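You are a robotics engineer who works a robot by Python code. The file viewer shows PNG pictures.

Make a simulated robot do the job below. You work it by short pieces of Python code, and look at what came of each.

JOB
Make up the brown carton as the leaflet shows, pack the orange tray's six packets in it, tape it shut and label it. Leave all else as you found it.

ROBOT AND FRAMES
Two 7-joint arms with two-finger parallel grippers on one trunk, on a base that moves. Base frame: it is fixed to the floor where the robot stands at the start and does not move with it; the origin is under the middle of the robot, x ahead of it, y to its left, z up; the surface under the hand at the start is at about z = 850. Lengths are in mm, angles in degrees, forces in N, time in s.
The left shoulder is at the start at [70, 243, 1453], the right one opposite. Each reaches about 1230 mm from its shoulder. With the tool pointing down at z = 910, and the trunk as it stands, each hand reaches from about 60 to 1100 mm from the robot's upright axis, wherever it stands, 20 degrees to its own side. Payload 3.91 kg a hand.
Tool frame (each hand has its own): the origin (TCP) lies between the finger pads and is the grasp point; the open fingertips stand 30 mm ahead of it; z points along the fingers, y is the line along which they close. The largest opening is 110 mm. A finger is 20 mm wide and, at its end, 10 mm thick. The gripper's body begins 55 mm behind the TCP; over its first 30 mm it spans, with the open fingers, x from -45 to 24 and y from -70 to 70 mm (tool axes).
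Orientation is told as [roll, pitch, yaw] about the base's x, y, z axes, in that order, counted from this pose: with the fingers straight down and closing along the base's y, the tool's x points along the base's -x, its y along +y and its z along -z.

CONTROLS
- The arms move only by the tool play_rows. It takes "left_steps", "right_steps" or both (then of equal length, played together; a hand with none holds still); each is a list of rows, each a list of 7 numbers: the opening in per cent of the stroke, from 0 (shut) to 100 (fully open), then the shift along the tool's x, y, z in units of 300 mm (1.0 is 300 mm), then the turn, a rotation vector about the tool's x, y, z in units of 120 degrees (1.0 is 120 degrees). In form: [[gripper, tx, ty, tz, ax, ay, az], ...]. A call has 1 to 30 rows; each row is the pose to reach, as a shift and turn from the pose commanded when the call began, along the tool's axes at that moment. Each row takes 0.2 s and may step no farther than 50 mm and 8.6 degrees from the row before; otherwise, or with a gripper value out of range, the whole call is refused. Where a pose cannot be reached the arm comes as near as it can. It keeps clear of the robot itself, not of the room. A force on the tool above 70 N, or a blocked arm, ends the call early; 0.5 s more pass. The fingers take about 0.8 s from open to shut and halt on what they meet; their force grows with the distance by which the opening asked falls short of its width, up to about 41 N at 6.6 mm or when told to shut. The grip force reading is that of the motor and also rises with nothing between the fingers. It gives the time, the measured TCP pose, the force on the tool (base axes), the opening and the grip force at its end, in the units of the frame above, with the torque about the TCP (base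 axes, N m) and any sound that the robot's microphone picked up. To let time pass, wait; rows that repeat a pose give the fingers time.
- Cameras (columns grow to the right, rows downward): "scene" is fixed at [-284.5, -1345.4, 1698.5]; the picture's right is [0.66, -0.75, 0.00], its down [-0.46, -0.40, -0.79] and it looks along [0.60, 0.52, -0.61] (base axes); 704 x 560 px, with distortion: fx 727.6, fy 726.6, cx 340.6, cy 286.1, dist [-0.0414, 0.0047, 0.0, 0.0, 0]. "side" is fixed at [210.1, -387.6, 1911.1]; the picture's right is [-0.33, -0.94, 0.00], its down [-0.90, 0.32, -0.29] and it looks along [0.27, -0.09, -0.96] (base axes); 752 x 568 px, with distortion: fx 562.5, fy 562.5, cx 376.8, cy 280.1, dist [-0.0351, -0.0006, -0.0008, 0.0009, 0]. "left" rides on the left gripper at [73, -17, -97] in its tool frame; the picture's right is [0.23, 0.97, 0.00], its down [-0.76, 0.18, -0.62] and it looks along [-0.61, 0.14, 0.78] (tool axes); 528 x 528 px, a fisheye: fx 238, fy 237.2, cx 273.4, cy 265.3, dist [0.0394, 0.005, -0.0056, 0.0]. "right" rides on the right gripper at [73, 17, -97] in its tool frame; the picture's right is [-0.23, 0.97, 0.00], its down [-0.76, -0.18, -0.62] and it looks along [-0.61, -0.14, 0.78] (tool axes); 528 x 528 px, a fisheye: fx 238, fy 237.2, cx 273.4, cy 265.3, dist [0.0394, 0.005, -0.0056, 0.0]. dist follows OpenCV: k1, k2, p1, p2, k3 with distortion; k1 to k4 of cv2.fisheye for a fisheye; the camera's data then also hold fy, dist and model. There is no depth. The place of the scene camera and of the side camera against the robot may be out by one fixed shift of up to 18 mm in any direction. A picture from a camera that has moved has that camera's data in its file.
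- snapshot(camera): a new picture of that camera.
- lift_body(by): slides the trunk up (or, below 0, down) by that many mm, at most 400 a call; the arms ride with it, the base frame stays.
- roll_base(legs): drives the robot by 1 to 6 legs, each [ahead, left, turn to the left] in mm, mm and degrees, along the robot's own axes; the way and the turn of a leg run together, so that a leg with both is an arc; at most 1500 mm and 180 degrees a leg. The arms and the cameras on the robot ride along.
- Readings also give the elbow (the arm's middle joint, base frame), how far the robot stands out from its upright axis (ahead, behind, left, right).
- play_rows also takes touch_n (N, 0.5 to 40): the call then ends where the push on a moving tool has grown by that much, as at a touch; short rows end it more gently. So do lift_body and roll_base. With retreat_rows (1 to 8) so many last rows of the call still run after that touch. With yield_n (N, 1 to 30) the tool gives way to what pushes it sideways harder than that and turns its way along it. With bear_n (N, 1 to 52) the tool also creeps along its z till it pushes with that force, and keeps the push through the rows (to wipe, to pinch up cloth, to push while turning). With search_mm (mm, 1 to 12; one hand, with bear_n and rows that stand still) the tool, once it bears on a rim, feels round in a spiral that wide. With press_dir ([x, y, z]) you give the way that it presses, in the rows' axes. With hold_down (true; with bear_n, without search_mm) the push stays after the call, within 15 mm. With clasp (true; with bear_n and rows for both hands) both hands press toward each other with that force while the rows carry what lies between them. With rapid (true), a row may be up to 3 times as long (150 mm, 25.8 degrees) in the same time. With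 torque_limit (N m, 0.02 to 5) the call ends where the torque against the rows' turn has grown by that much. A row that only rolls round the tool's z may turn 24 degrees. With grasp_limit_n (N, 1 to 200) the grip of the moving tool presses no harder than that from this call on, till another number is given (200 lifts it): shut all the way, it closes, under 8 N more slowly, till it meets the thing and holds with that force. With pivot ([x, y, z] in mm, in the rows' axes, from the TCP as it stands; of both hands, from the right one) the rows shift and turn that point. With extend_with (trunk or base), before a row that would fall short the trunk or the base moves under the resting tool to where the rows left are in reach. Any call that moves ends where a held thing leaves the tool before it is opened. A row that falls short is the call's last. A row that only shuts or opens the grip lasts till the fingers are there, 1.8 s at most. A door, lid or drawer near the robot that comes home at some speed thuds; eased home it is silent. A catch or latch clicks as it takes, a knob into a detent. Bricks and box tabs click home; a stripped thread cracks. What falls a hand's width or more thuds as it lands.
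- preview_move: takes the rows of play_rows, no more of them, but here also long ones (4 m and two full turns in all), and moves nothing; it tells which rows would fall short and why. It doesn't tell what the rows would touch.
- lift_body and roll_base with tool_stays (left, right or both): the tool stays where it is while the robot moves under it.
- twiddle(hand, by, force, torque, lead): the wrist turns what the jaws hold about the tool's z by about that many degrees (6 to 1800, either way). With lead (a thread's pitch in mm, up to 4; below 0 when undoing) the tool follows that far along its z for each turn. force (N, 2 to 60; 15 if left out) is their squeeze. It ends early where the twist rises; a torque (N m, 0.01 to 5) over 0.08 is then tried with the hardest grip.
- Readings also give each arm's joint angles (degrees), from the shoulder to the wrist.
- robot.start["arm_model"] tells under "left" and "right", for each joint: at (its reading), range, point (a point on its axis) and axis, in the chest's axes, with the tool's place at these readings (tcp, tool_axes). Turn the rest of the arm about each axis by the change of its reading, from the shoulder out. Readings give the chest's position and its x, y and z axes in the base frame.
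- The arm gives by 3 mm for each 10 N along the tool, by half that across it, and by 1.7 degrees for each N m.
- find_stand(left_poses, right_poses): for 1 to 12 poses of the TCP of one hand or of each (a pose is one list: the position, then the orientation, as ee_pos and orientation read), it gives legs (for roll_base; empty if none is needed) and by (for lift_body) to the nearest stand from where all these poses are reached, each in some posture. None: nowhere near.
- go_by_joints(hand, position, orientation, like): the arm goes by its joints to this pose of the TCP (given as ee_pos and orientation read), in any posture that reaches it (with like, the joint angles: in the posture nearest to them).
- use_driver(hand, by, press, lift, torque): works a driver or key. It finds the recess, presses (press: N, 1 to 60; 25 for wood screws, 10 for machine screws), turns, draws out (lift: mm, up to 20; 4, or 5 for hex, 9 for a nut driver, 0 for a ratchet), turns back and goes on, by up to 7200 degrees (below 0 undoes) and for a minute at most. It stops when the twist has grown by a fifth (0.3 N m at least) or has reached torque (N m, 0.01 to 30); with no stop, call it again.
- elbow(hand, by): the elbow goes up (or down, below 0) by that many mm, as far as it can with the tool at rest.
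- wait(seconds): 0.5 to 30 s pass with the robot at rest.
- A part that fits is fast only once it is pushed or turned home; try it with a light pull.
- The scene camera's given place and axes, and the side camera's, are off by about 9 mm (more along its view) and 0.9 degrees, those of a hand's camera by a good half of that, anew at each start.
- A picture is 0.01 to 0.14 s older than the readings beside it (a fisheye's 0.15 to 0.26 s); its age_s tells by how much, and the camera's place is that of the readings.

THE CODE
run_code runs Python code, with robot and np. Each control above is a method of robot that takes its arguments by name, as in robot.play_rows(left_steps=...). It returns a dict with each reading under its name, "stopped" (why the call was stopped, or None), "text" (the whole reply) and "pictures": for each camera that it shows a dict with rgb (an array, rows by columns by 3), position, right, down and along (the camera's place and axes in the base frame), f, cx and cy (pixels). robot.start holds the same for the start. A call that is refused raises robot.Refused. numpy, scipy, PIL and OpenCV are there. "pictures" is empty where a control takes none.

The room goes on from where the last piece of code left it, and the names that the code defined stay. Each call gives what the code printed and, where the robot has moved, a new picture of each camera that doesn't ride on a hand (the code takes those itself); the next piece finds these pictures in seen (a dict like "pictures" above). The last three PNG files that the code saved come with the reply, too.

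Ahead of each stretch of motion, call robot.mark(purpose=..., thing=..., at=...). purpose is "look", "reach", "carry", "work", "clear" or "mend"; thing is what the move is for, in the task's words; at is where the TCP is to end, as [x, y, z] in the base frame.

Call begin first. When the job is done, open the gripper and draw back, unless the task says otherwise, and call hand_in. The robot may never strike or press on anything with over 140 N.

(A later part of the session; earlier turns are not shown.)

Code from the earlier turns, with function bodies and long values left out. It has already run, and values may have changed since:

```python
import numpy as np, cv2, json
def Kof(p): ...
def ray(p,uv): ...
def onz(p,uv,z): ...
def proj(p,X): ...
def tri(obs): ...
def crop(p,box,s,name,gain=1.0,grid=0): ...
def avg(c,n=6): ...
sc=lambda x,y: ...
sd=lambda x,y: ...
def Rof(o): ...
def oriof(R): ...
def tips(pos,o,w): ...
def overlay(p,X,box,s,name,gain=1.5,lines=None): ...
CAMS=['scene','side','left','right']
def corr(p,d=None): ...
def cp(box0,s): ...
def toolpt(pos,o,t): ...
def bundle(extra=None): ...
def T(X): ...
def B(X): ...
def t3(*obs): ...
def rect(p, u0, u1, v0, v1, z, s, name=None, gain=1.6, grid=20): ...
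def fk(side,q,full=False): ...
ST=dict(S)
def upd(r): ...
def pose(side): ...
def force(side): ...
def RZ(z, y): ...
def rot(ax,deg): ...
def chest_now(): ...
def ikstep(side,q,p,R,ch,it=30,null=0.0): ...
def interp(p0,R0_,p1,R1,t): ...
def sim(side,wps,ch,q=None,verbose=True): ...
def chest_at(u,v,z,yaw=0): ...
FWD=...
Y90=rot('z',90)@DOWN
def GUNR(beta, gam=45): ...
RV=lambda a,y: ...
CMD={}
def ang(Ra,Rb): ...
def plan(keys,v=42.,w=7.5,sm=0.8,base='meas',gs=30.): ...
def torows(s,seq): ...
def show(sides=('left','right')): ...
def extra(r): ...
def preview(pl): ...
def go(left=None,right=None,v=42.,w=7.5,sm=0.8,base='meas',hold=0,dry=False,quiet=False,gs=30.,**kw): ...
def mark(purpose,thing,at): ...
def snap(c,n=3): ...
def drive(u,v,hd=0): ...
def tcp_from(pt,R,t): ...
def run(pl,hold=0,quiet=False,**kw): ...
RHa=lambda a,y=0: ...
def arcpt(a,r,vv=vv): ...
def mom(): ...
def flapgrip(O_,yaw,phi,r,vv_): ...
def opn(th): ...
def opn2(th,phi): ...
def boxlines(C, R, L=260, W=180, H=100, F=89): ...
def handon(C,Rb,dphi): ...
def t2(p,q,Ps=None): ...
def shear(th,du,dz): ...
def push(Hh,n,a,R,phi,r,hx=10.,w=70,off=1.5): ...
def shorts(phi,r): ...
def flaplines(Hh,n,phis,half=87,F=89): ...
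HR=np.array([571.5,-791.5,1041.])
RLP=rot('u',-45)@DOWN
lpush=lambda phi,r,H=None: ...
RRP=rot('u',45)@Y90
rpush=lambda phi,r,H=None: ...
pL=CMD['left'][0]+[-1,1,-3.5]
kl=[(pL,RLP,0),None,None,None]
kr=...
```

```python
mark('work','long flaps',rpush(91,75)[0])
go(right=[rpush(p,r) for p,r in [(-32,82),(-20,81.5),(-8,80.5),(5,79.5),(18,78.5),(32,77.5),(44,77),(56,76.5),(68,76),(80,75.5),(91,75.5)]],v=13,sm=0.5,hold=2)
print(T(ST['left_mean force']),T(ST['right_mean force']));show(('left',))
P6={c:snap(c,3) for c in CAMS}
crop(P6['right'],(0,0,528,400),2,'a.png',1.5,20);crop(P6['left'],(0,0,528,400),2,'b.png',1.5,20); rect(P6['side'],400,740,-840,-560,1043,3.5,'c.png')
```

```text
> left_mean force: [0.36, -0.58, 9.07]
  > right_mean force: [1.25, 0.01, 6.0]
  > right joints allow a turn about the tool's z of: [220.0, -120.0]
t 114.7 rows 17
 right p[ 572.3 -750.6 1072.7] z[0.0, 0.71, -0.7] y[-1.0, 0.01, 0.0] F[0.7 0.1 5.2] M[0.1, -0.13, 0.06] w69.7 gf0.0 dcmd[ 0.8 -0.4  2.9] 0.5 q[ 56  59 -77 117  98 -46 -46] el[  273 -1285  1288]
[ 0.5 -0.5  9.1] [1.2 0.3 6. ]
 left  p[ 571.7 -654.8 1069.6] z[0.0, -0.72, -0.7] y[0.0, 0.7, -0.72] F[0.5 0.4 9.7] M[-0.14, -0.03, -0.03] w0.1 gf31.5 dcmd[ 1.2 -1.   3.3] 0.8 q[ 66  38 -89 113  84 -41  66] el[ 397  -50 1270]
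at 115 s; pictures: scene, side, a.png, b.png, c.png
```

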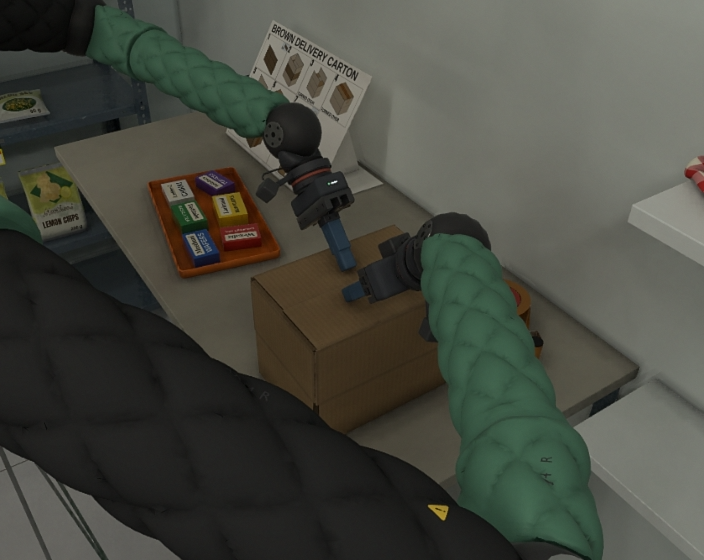

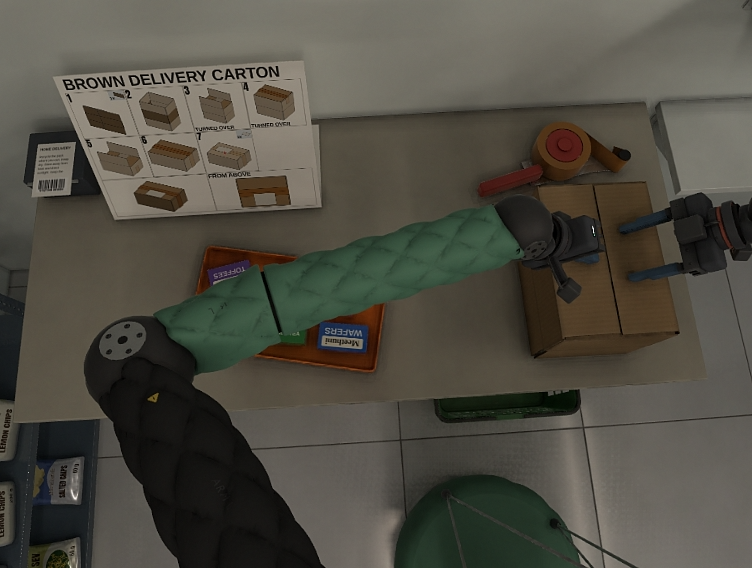

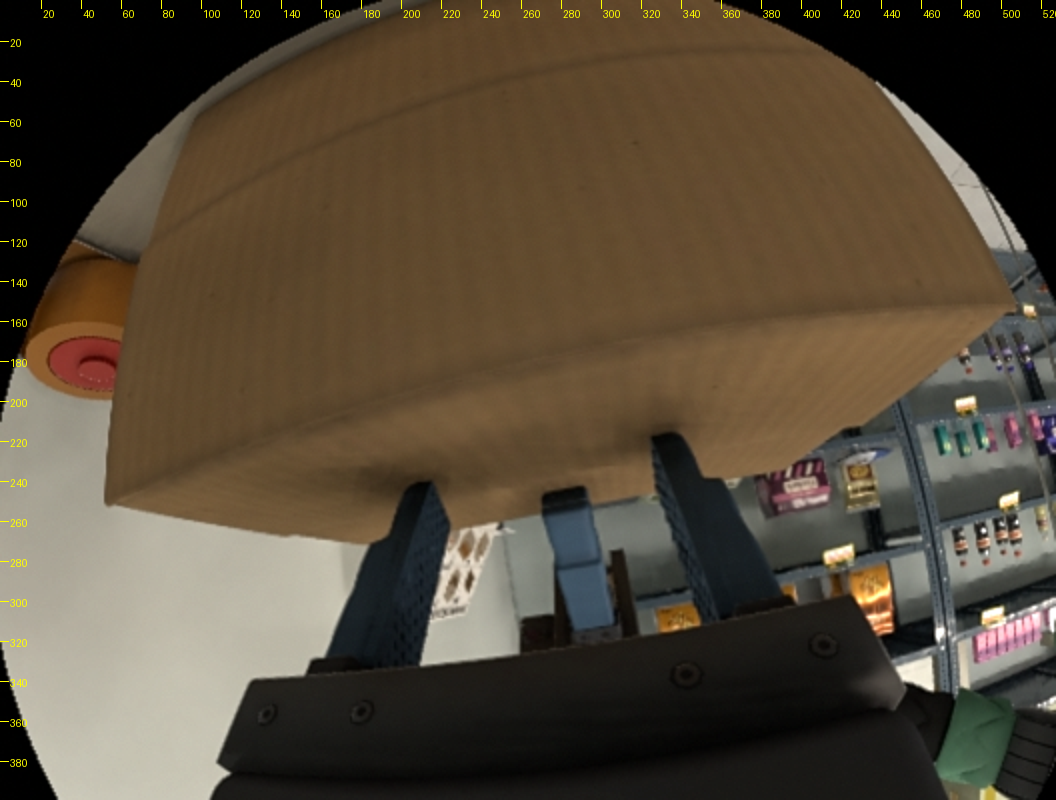

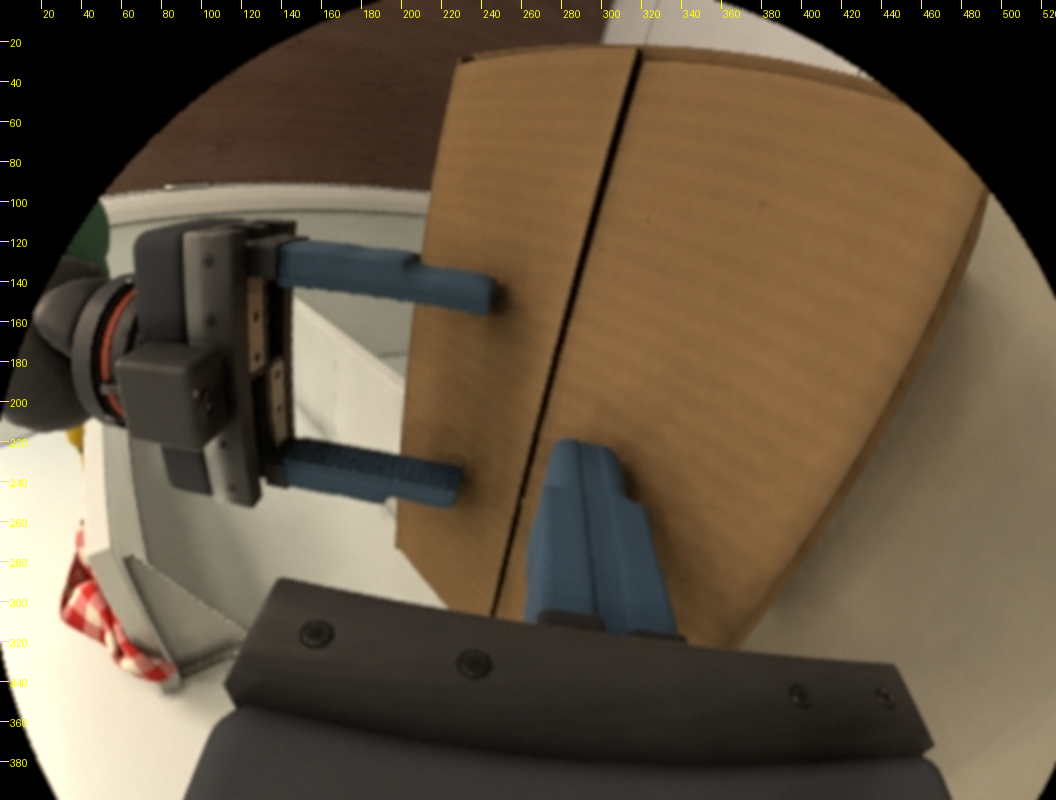

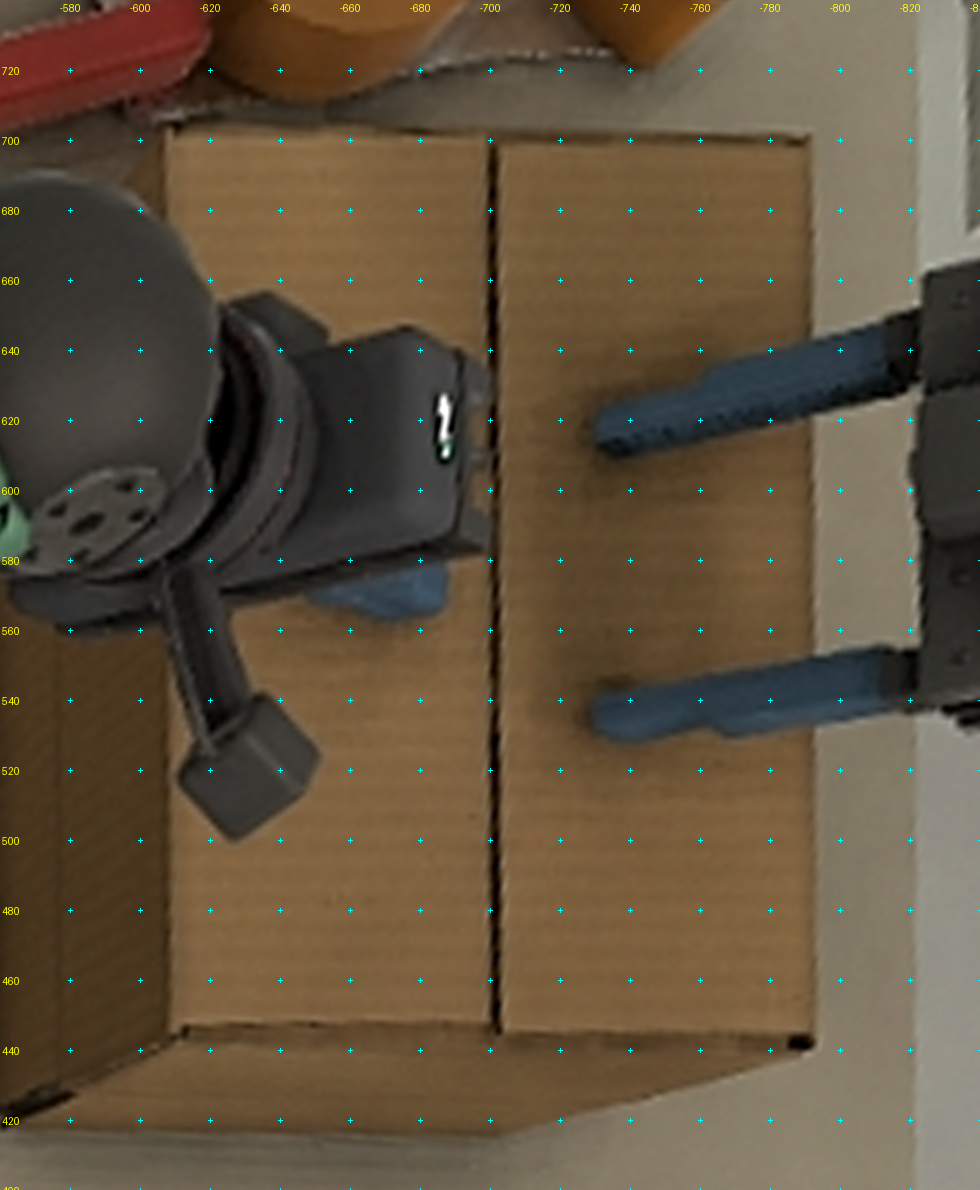

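```python
def lowest(R,w):
    c=np.array([(x,s*(w/2+10),30) for x in(-10,10) for s in(-1,1)])@R.T
    return c[:,2].min()
def tipat(u,v,z,R,w):
    # middle of the two tips over (u,v), lowest corner at z
    t=R[:,2]*30; return (np.array([u-t[0],v-t[1],z-lowest(R,w)]),R,w)
p,R=CMD['left']; print(p+R[:,2]*30,p[2]+lowest(R,0))
RH1=FWD(30)
kl=[tipat(571,-675,1038,RLP,0),tipat(535,-678,1038,rot('u',-30)@FWD(12),0),tipat(502,-684,1038.3,rot('u',-14)@FWD(26),0),tipat(497,-701,1038.5,rot('u',-7)@FWD(30),20),tipat(497,-701,1036.3,RH1,24)]
pr_=CMD['right'][0]+[0,0,-5]
kr=[(pr_,RRP,70)]+[None]*4
mark('work','long flaps',kl[-1][0])
go(kl,kr,v=[5,16,16,10,4],w=6,sm=0.6,base='cmd',hold=2)
print(T(ST['left_mean force']),T(ST['right_mean force']))
P6={c:snap(c,3) for c in CAMS}
crop(P6['right'],(0,0,528,400),2,'a.png',1.5,20);crop(P6['left'],(0,0,528,400),2,'b.png',1.5,20); rect(P6['side'],740,940,-900,-500,892,3.5,'c.png')
```

```text
[ 570.5 -675.1 1045.1] 1038.0137105790282
  > left_mean force: [10.25, -0.88, 14.69]
  > right_mean force: [0.17, -0.39, 14.5]
  > left joints allow a turn about the tool's z of: [330.0, -140.0]
  > right joints allow a turn about the tool's z of: [220.0, -120.0]
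t 118.0 rows 16
 left  p[ 484.6 -702.2 1072.8] z[0.52, 0.0, -0.86] y[-0.0, 1.0, -0.0] F[10.   1.2 15. ] M[0.11, -0.42, -0.06] w23.9 gf0.5 dcmd[ 2.6 -1.2  5.5] 1.0 q[  74   18 -102  124   38  -94  108] el[ 491 -213 1301]
 right p[ 572.4 -750.7 1071.9] z[0.0, 0.71, -0.7] y[-1.0, 0.01, 0.0] F[-0.8  0.3 14.1] M[0.19, -0.05, -0.01] w69.7 gf0.1 dcmd[ 0.9 -0.6  7.1] 0.6 q[ 56  59 -77 117  98 -46 -46] el[  274 -1282  1286]
[10.1  1.9 14.7] [ 0.3 -0.3 14.5]
at 118 s; pictures: scene, side, a.png, b.png, c.png
```

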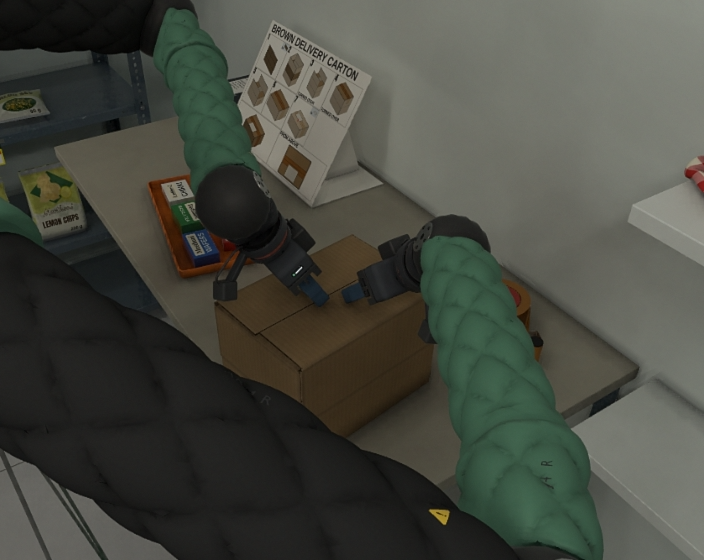

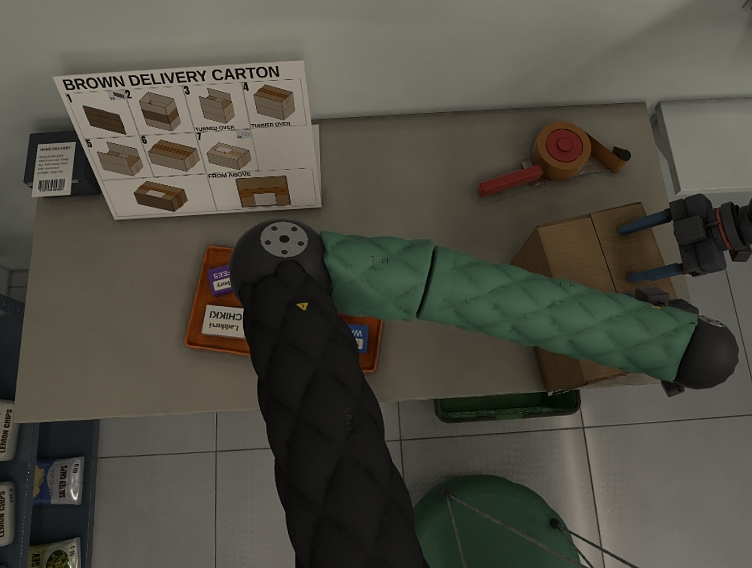

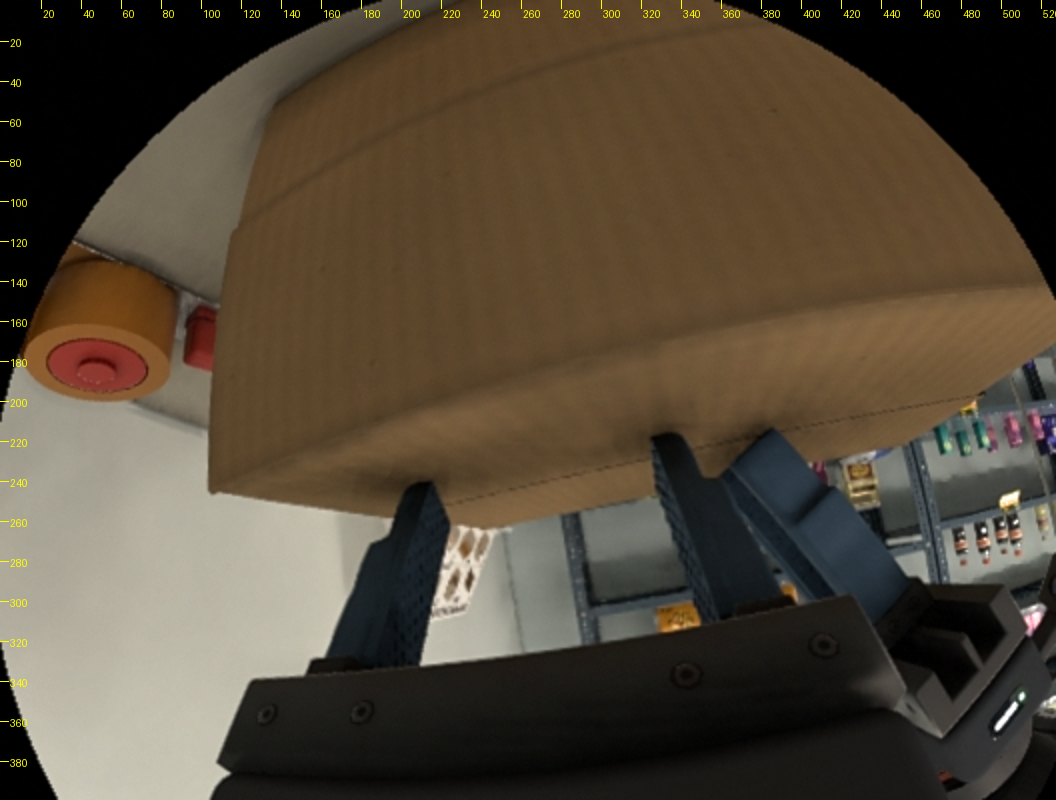

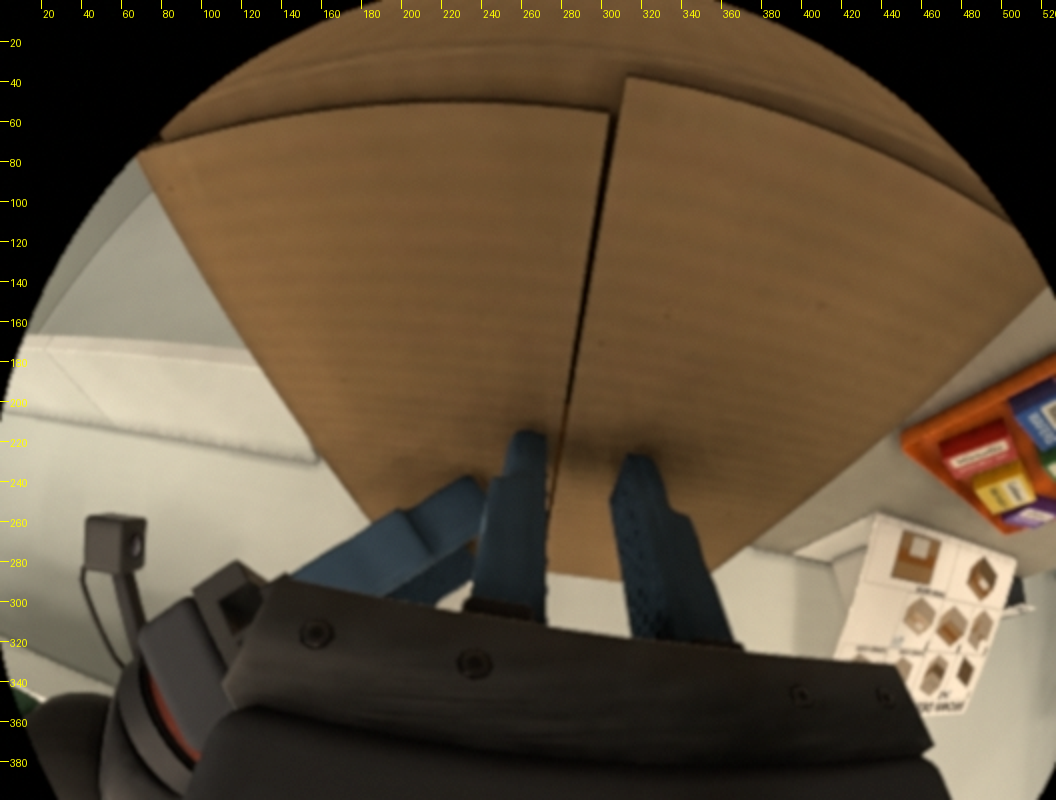

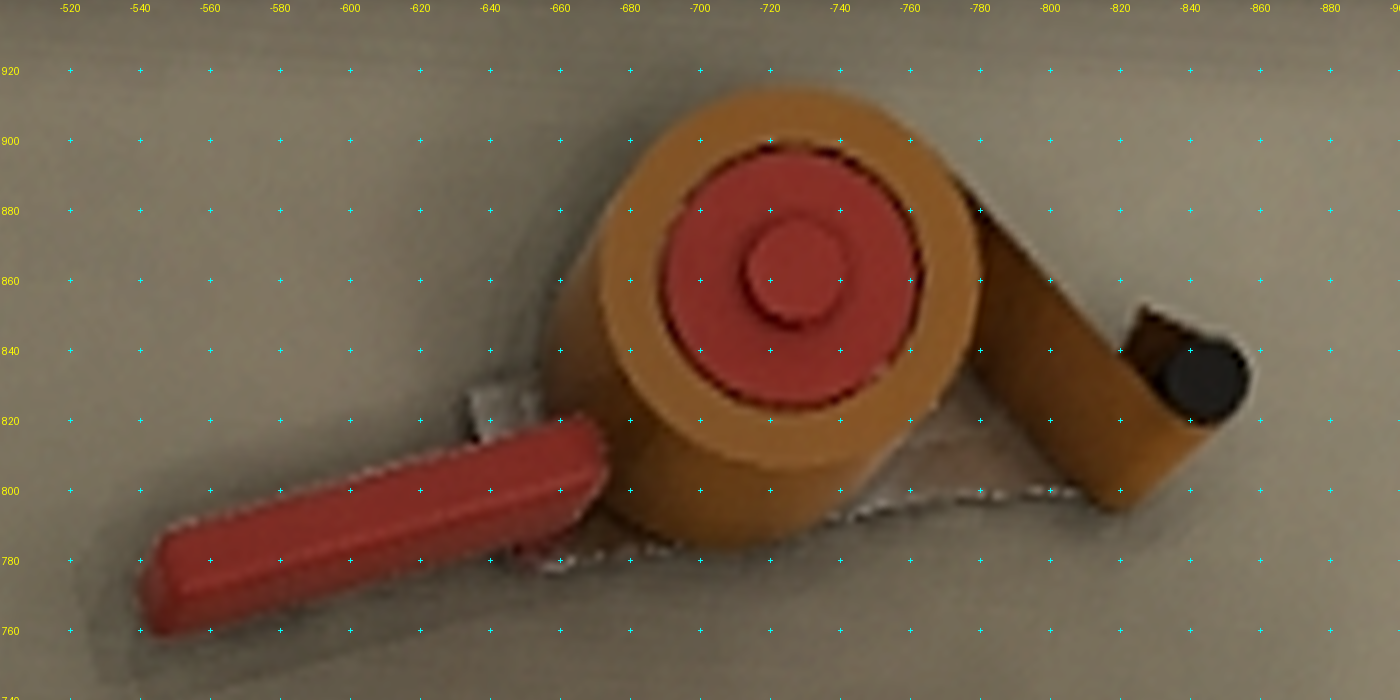

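```python
rect(P6['side'],340,700,-840,-560,1043,3,'a.png'); rect(P6['left'],340,700,-840,-560,1043,3,'b.png'); crop(P6['scene'],(190,200,470,460),4,'c.png',1.6,20)
```

```text
at 118 s; pictures: a.png, b.png, c.png
```

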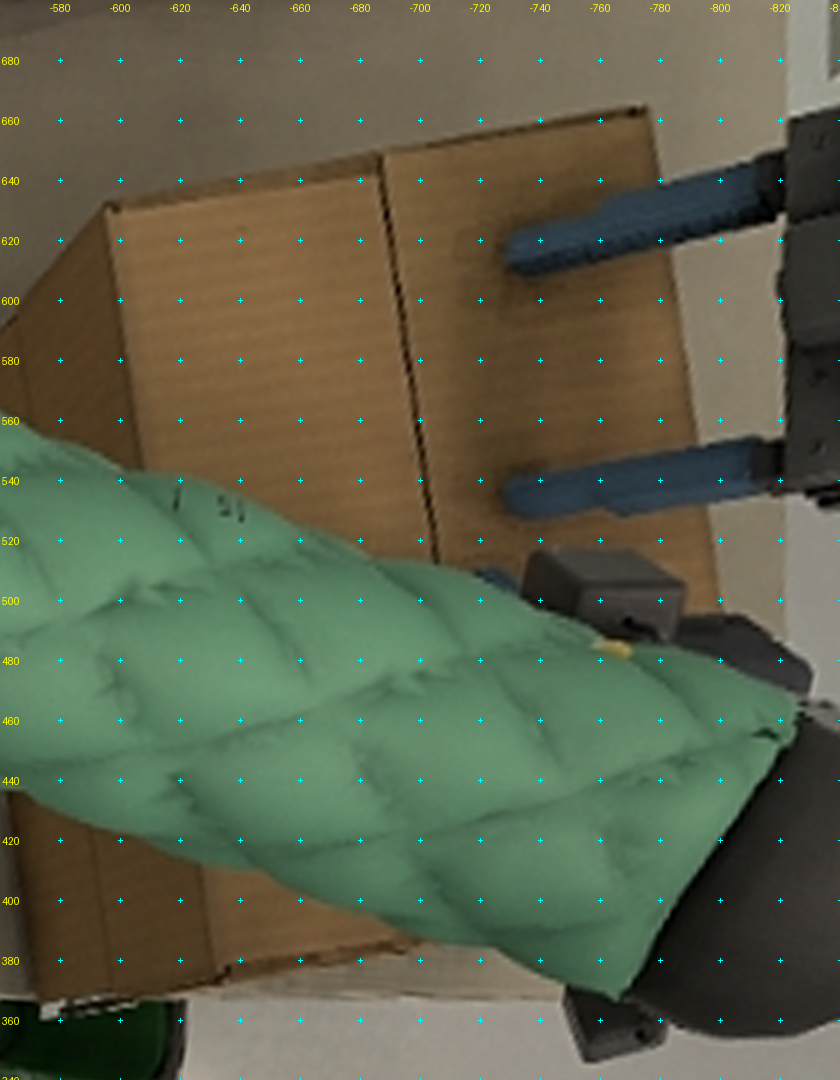

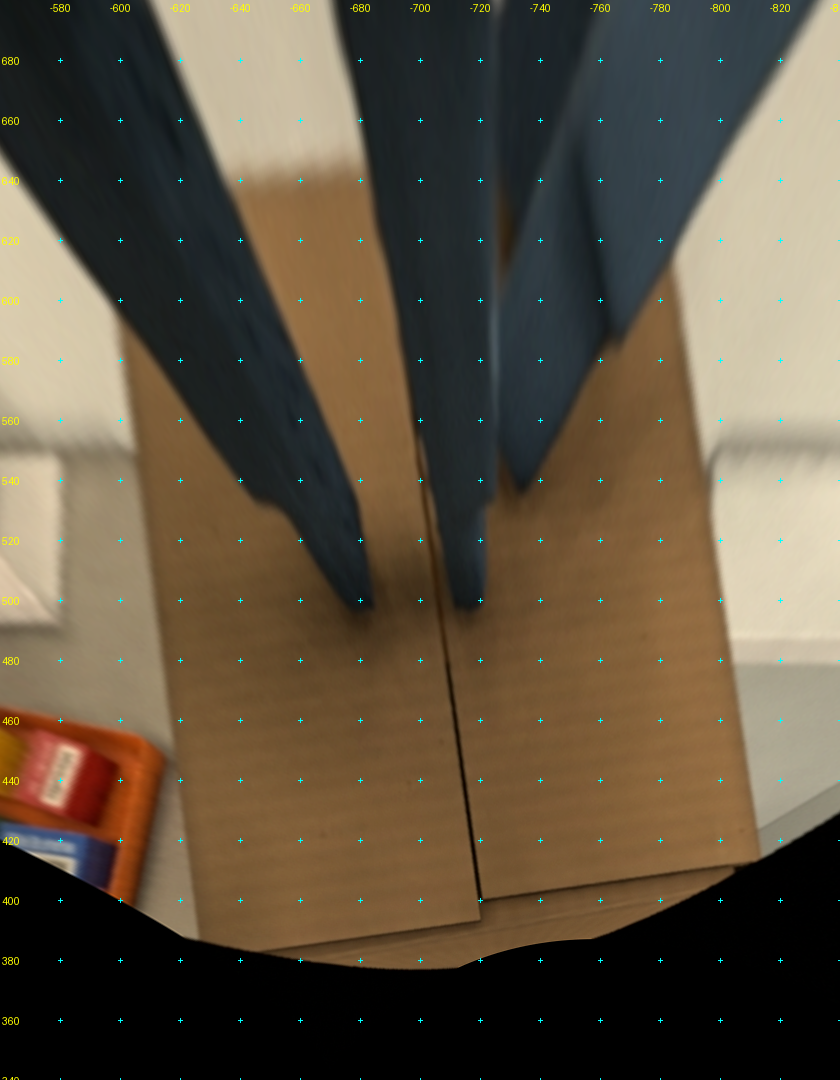

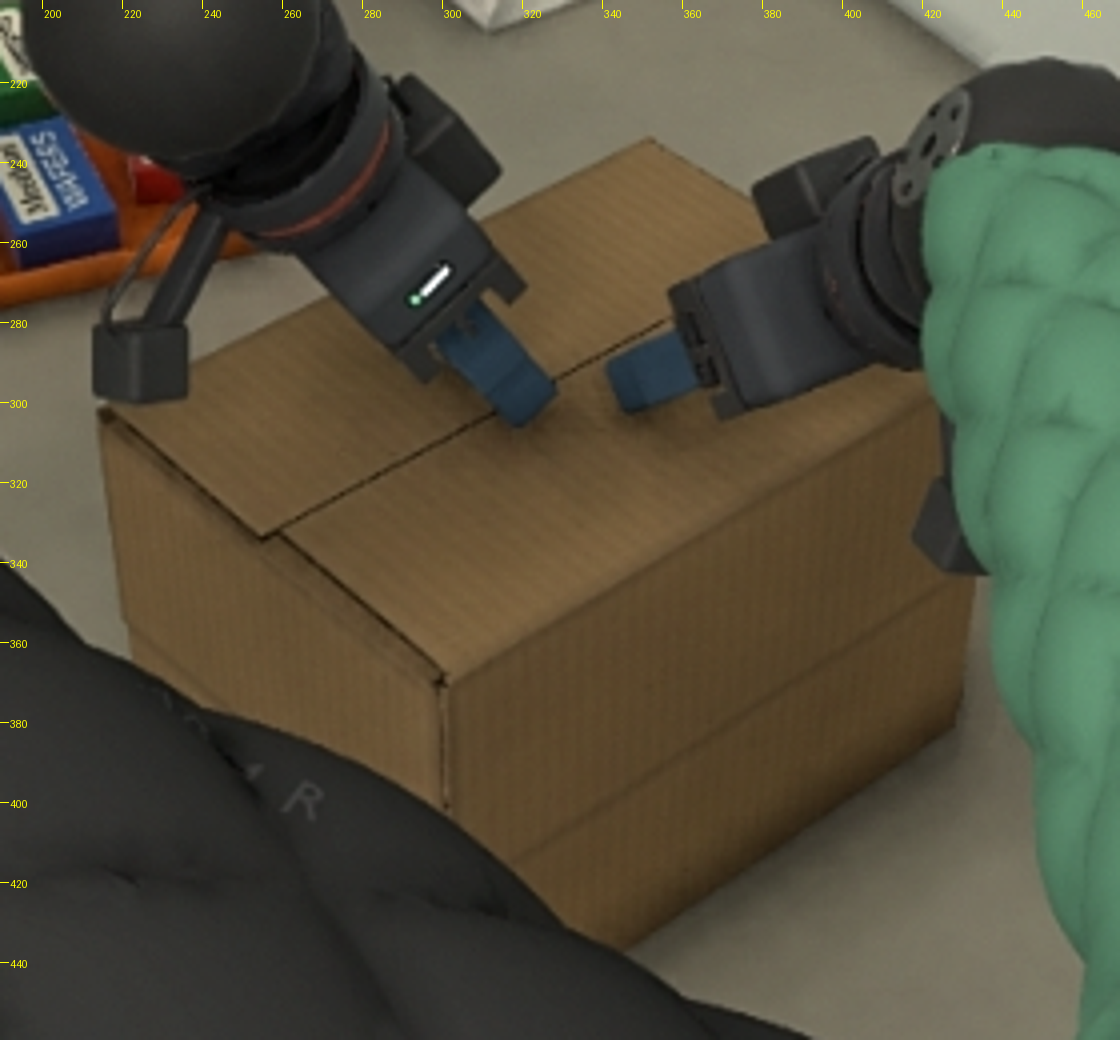

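```python
GAM=25.
def gunR(h,n,gam=GAM):
    a=np.cross(n,h)            # roller axis, toward the side the hand is on
    return RZ(-np.cos(np.radians(gam))*a-np.sin(np.radians(gam))*h,-n)
def lying(yaw): return rot('z',yaw)@np.array([0,1.,0]),rot('z',yaw)@np.array([1.,0,0])
hg,ng=lying(14.5); RG=gunR(hg,ng); print(np.round(RG,2).tolist())
pG=np.array([803,-630,885.])
GH,GN,GA=207.6,34.,8.
def gunat(rc,beta,yaw=0):
    e=rot('z',yaw); b=np.radians(beta); h=e@np.array([-np.cos(b),0,np.sin(b)]); n=e@np.array([np.sin(b),0,np.cos(b)])
    return (np.array(rc,float)+GH*h+GN*n+GA*np.cross(n,h),gunR(h,n),0)
CH=chest_now(); print(CH[0])
q=sim('right',[('up',(600,-770,1140),RRP),('over',(780,-640,1100),RG),('hover',pG-RG[:,2]*70,RG),('grip',pG,RG)],CH)
CH2=(CH[0]+[-60,0,0],CH[1])
q=sim('right',[('far',)+gunat((715,-690,993),105,5)[:2],('top',)+gunat((640,-695,1055),70,5)[:2],('edge',)+gunat((445,-712,1055),45,5)[:2],('near',)+gunat((430,-714,985),30,5)[:2],('cut',)+gunat((428,-714,980),62,5)[:2]],CH2,q)
```

```text
[[0.23, -0.97, 0.11], [-0.88, -0.25, -0.41], [0.42, -0.0, -0.91]]
[ -60.9 -607.1 1453.3]
up         q[ 59  60 -73 114 104 -53 -48] err 0,0 worst 0,0 elbow [  278 -1286  1309] wrist [ 600 -904 1274]
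over       q[  83   20 -100   83   69  -97  -39] err 0,0 worst 0,0 elbow [ 520 -986 1387] wrist [ 760 -562 1272]
hover      q[  75   12 -104   69   65  -88  -40] err 0,0 worst 0,0 elbow [ 518 -911 1305] wrist [ 775 -524 1121]
grip       q[  71   12 -104   64   62  -84  -42] err 0,0 worst 0,0 elbow [ 506 -912 1269] wrist [ 783 -552 1057]
far        q[ 60  29 -55  65 122 -78 -61] err 0,0 worst 0,0 elbow [  383 -1066  1232] wrist [ 838 -860 1262]
top        q[ 45  47 -44 110 109 -55 -67] err 0,0 worst 0,0 elbow [  243 -1215  1202] wrist [ 589 -880 1337]
edge       q[ 15  70 -37 144  92 -25 -79] err 11,1 worst 11,1 elbow [   35 -1342  1265] wrist [ 288 -911 1279]
near       q[  -4   69  -38  142  103  -12 -123] err 0,0 worst 9,1 elbow [  -34 -1340  1241] wrist [ 214 -914 1158]
cut        q[ 22  66 -44 137 100 -33 -73] err 0,0 worst 0,0 elbow [   68 -1323  1239] wrist [ 339 -903 1250]
at 118 s; pictures: none, as the robot has not moved
```

```python
mark('reach','tape gun',pG)
pL=CMD['left'][0]+[5,-1,0]
pr_=pose('right')[0]
kr=[(pr_+[3,-8,30],RRP,70),((660,-770,1150),rot('u',25)@Y90,65),((790,-660,1090),rot('z',12)@rot('u',-15)@Y90,60),(pG-RG[:,2]*75,RG,60)]
kl=[(CMD['left'][0],None,24),(pL,None,24),None,None]
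go(kl,kr,dry=True,base='cmd')
go(kl,kr,v=[18,40,42,36],base='cmd',hold=1)
P6={c:snap(c,5) for c in CAMS}
crop(P6['right'],(0,0,528,400),2.5,'a.png',1.6,20);crop(P6['left'],(0,0,528,400),2,'b.png',1.5,20); rect(P6['right'],740,940,-900,-500,892,3.5,'c.png')
```

```text
preview 16 rows: every row is in reach
  > left joints allow a turn about the tool's z of: [330.0, -140.0]
  > right joints allow a turn about the tool's z of: [230.0, -130.0]
t 122.4 rows 18
 left  p[ 486.4 -703.3 1073.7] z[0.5, -0.0, -0.87] y[-0.0, 1.0, -0.0] F[-4.7  0.1 16.6] M[0.08, 0.02, 0.03] w23.9 gf1.0 dcmd[-0.6 -1.3  6.4] 0.3 q[  74   18 -102  124   39  -94  108] el[ 492 -219 1297]
 right p[ 796.9 -599.   953. ] z[0.1, -0.41, -0.91] y[-0.97, -0.25, 0.01] F[-0.6  0.3  0.3] M[0.01, 0.01, 0.02] w60.7 gf0.1 dcmd[1.8 0.3 0. ] 0.5 q[  75   13 -103   72   64  -90  -38] el[ 521 -921 1310]
at 122 s; pictures: scene, side, a.png, b.png, c.png
```

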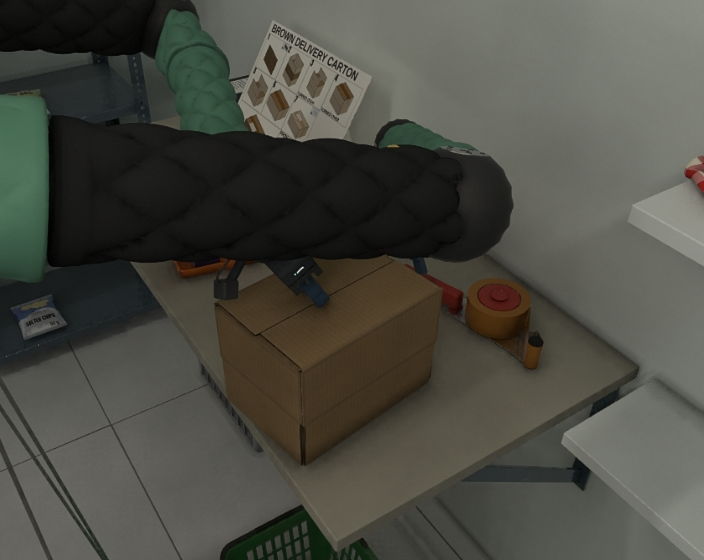

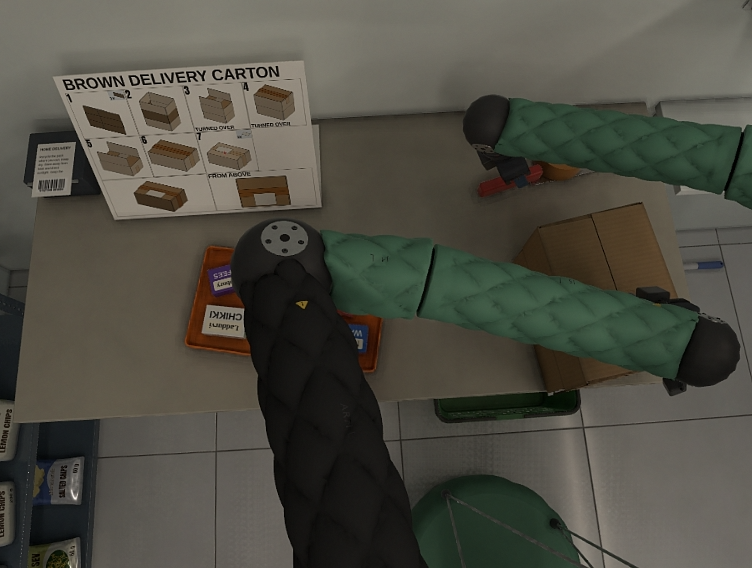

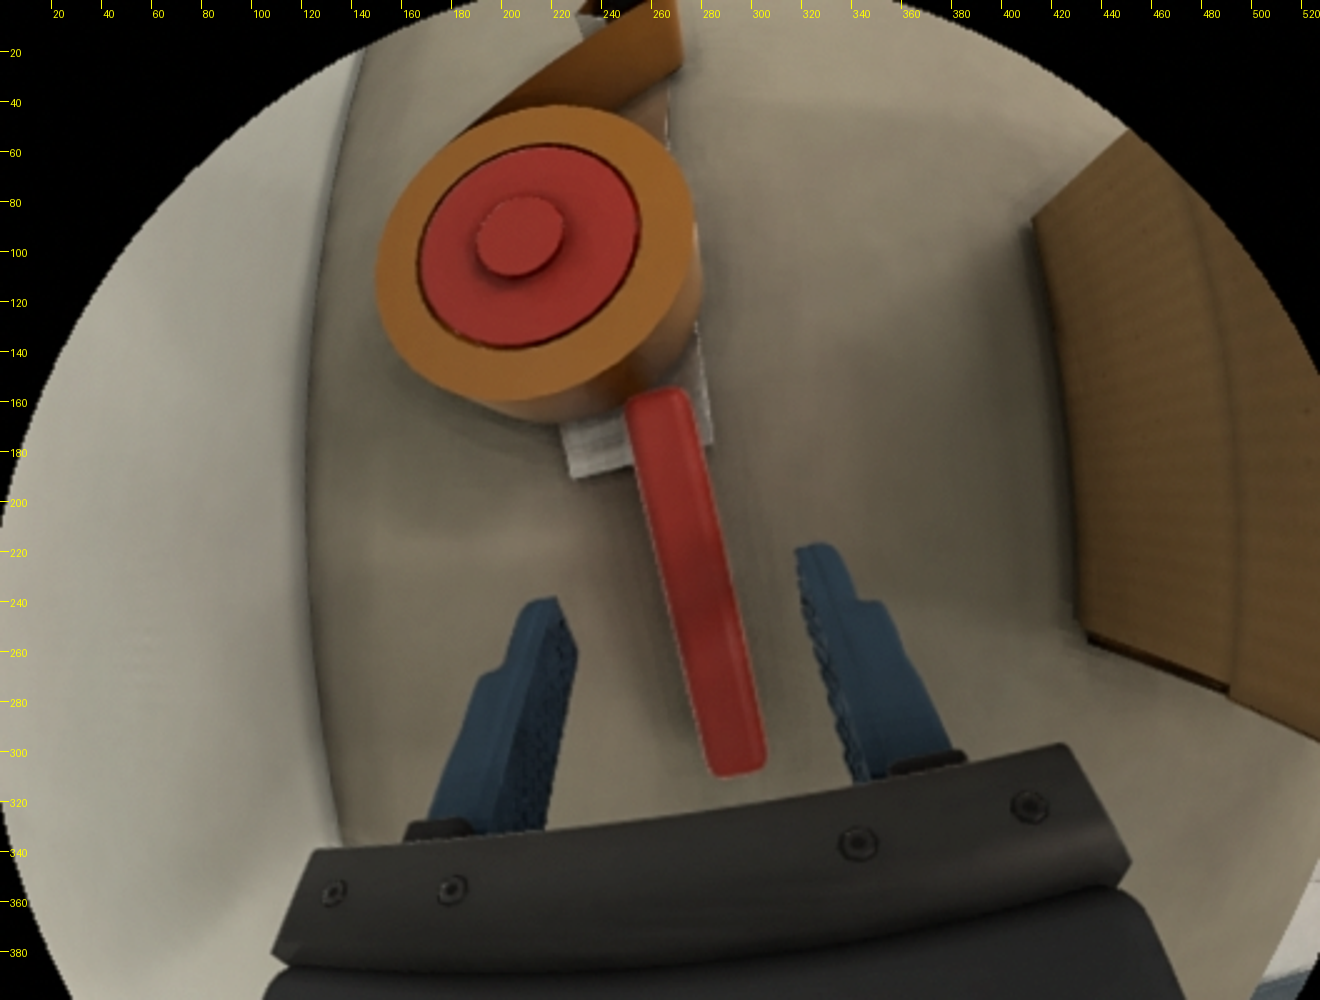

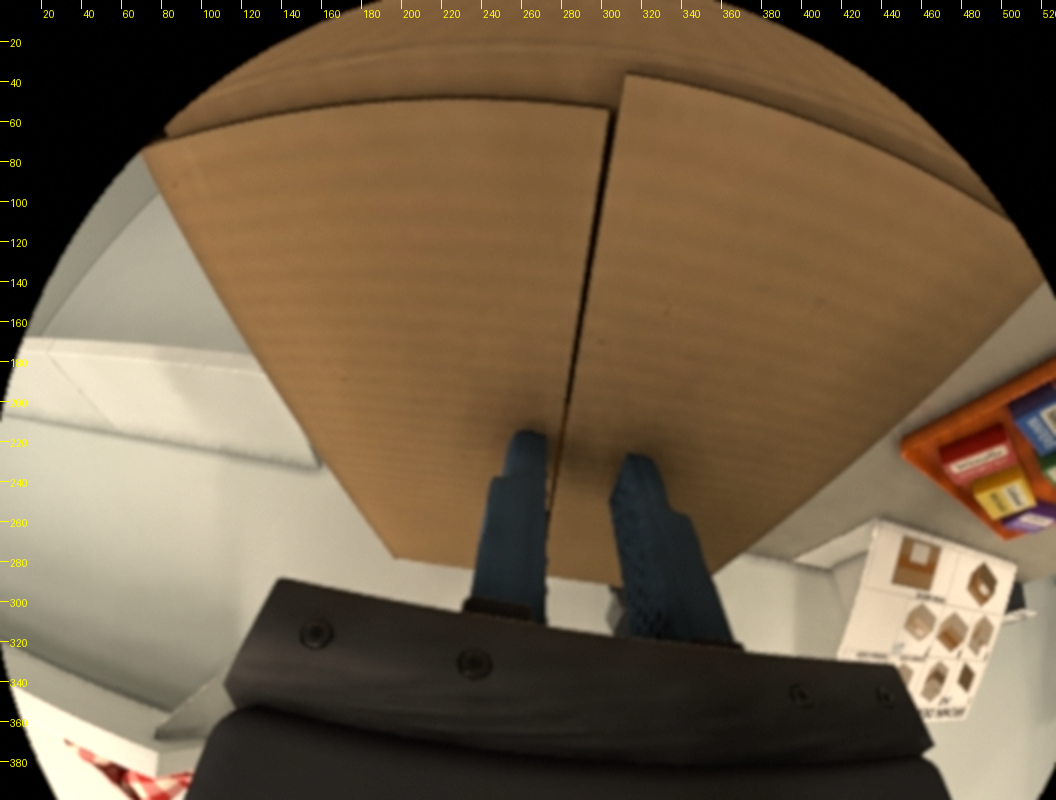

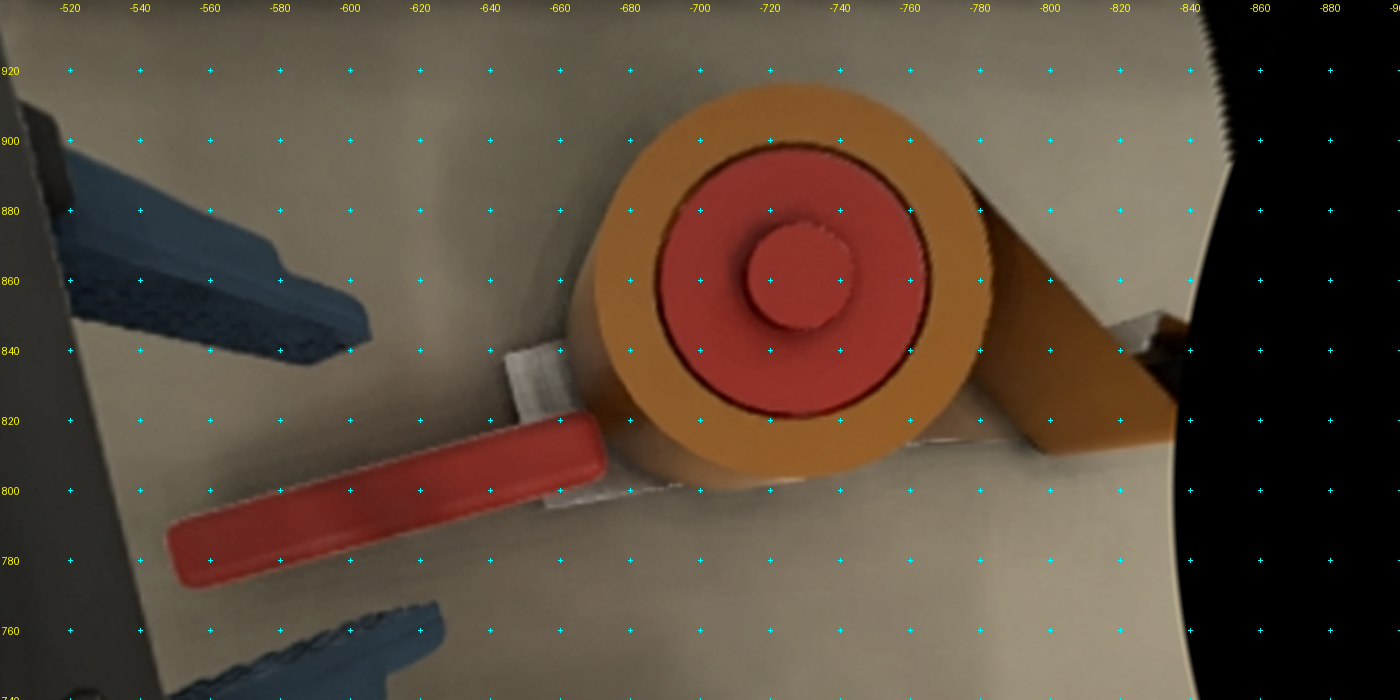

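```python
hg,ng=lying(14.7); RG=gunR(hg,ng); pG=np.array([802.5,-631,885.])
mark('reach','tape gun',pG)
go(right=[(pG,RG,50)],v=20,quiet=True)
go(right=[(pG,RG,0)],gs=14,sm=0,hold=3,base='cmd')
PG0=pose('right')
mark('carry','tape gun',pG+[0,0,60])
go(right=[(pG+[0,0,60],RG,0)],v=16,base='cmd',hold=2)
P6={c:snap(c,3) for c in ('right','scene','side')}
crop(P6['right'],(0,0,528,400),2.5,'a.png',1.6,20)
```

```text
> left_mean force: [-4.3, 1.51, 16.41]
  > right_mean force: [0.26, 0.11, 0.68]
  > right joints allow a turn about the tool's z of: [230.0, -130.0]
t 126.5 rows 7
 right p[ 804.3 -632.8  886.8] z[0.11, -0.41, -0.91] y[-0.97, -0.25, -0.0] F[1.3 1.  1.1] M[-0.07, 0.07, 0.0] w21.9 gf41.2 dcmd[ 1.8 -1.8  1.8] 0.3 q[  72   14 -105   67   62  -84  -40] el[ 510 -925 1275]
  > left_mean force: [-4.32, 2.24, 16.14]
  > right_mean force: [-0.21, 0.17, -3.53]
  > right joints allow a turn about the tool's z of: [240.0, -130.0]
t 128.4 rows 9
 right p[ 803.3 -632.6  943.8] z[0.11, -0.41, -0.91] y[-0.97, -0.25, -0.0] F[-0.6  0.  -4.6] M[0.33, 0.15, 0.02] w21.9 gf41.2 dcmd[ 0.8 -1.6 -1.2] 0.3 q[  75   16 -103   72   63  -88  -40] el[ 516 -947 1310]
at 128 s; pictures: scene, side, a.png
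```

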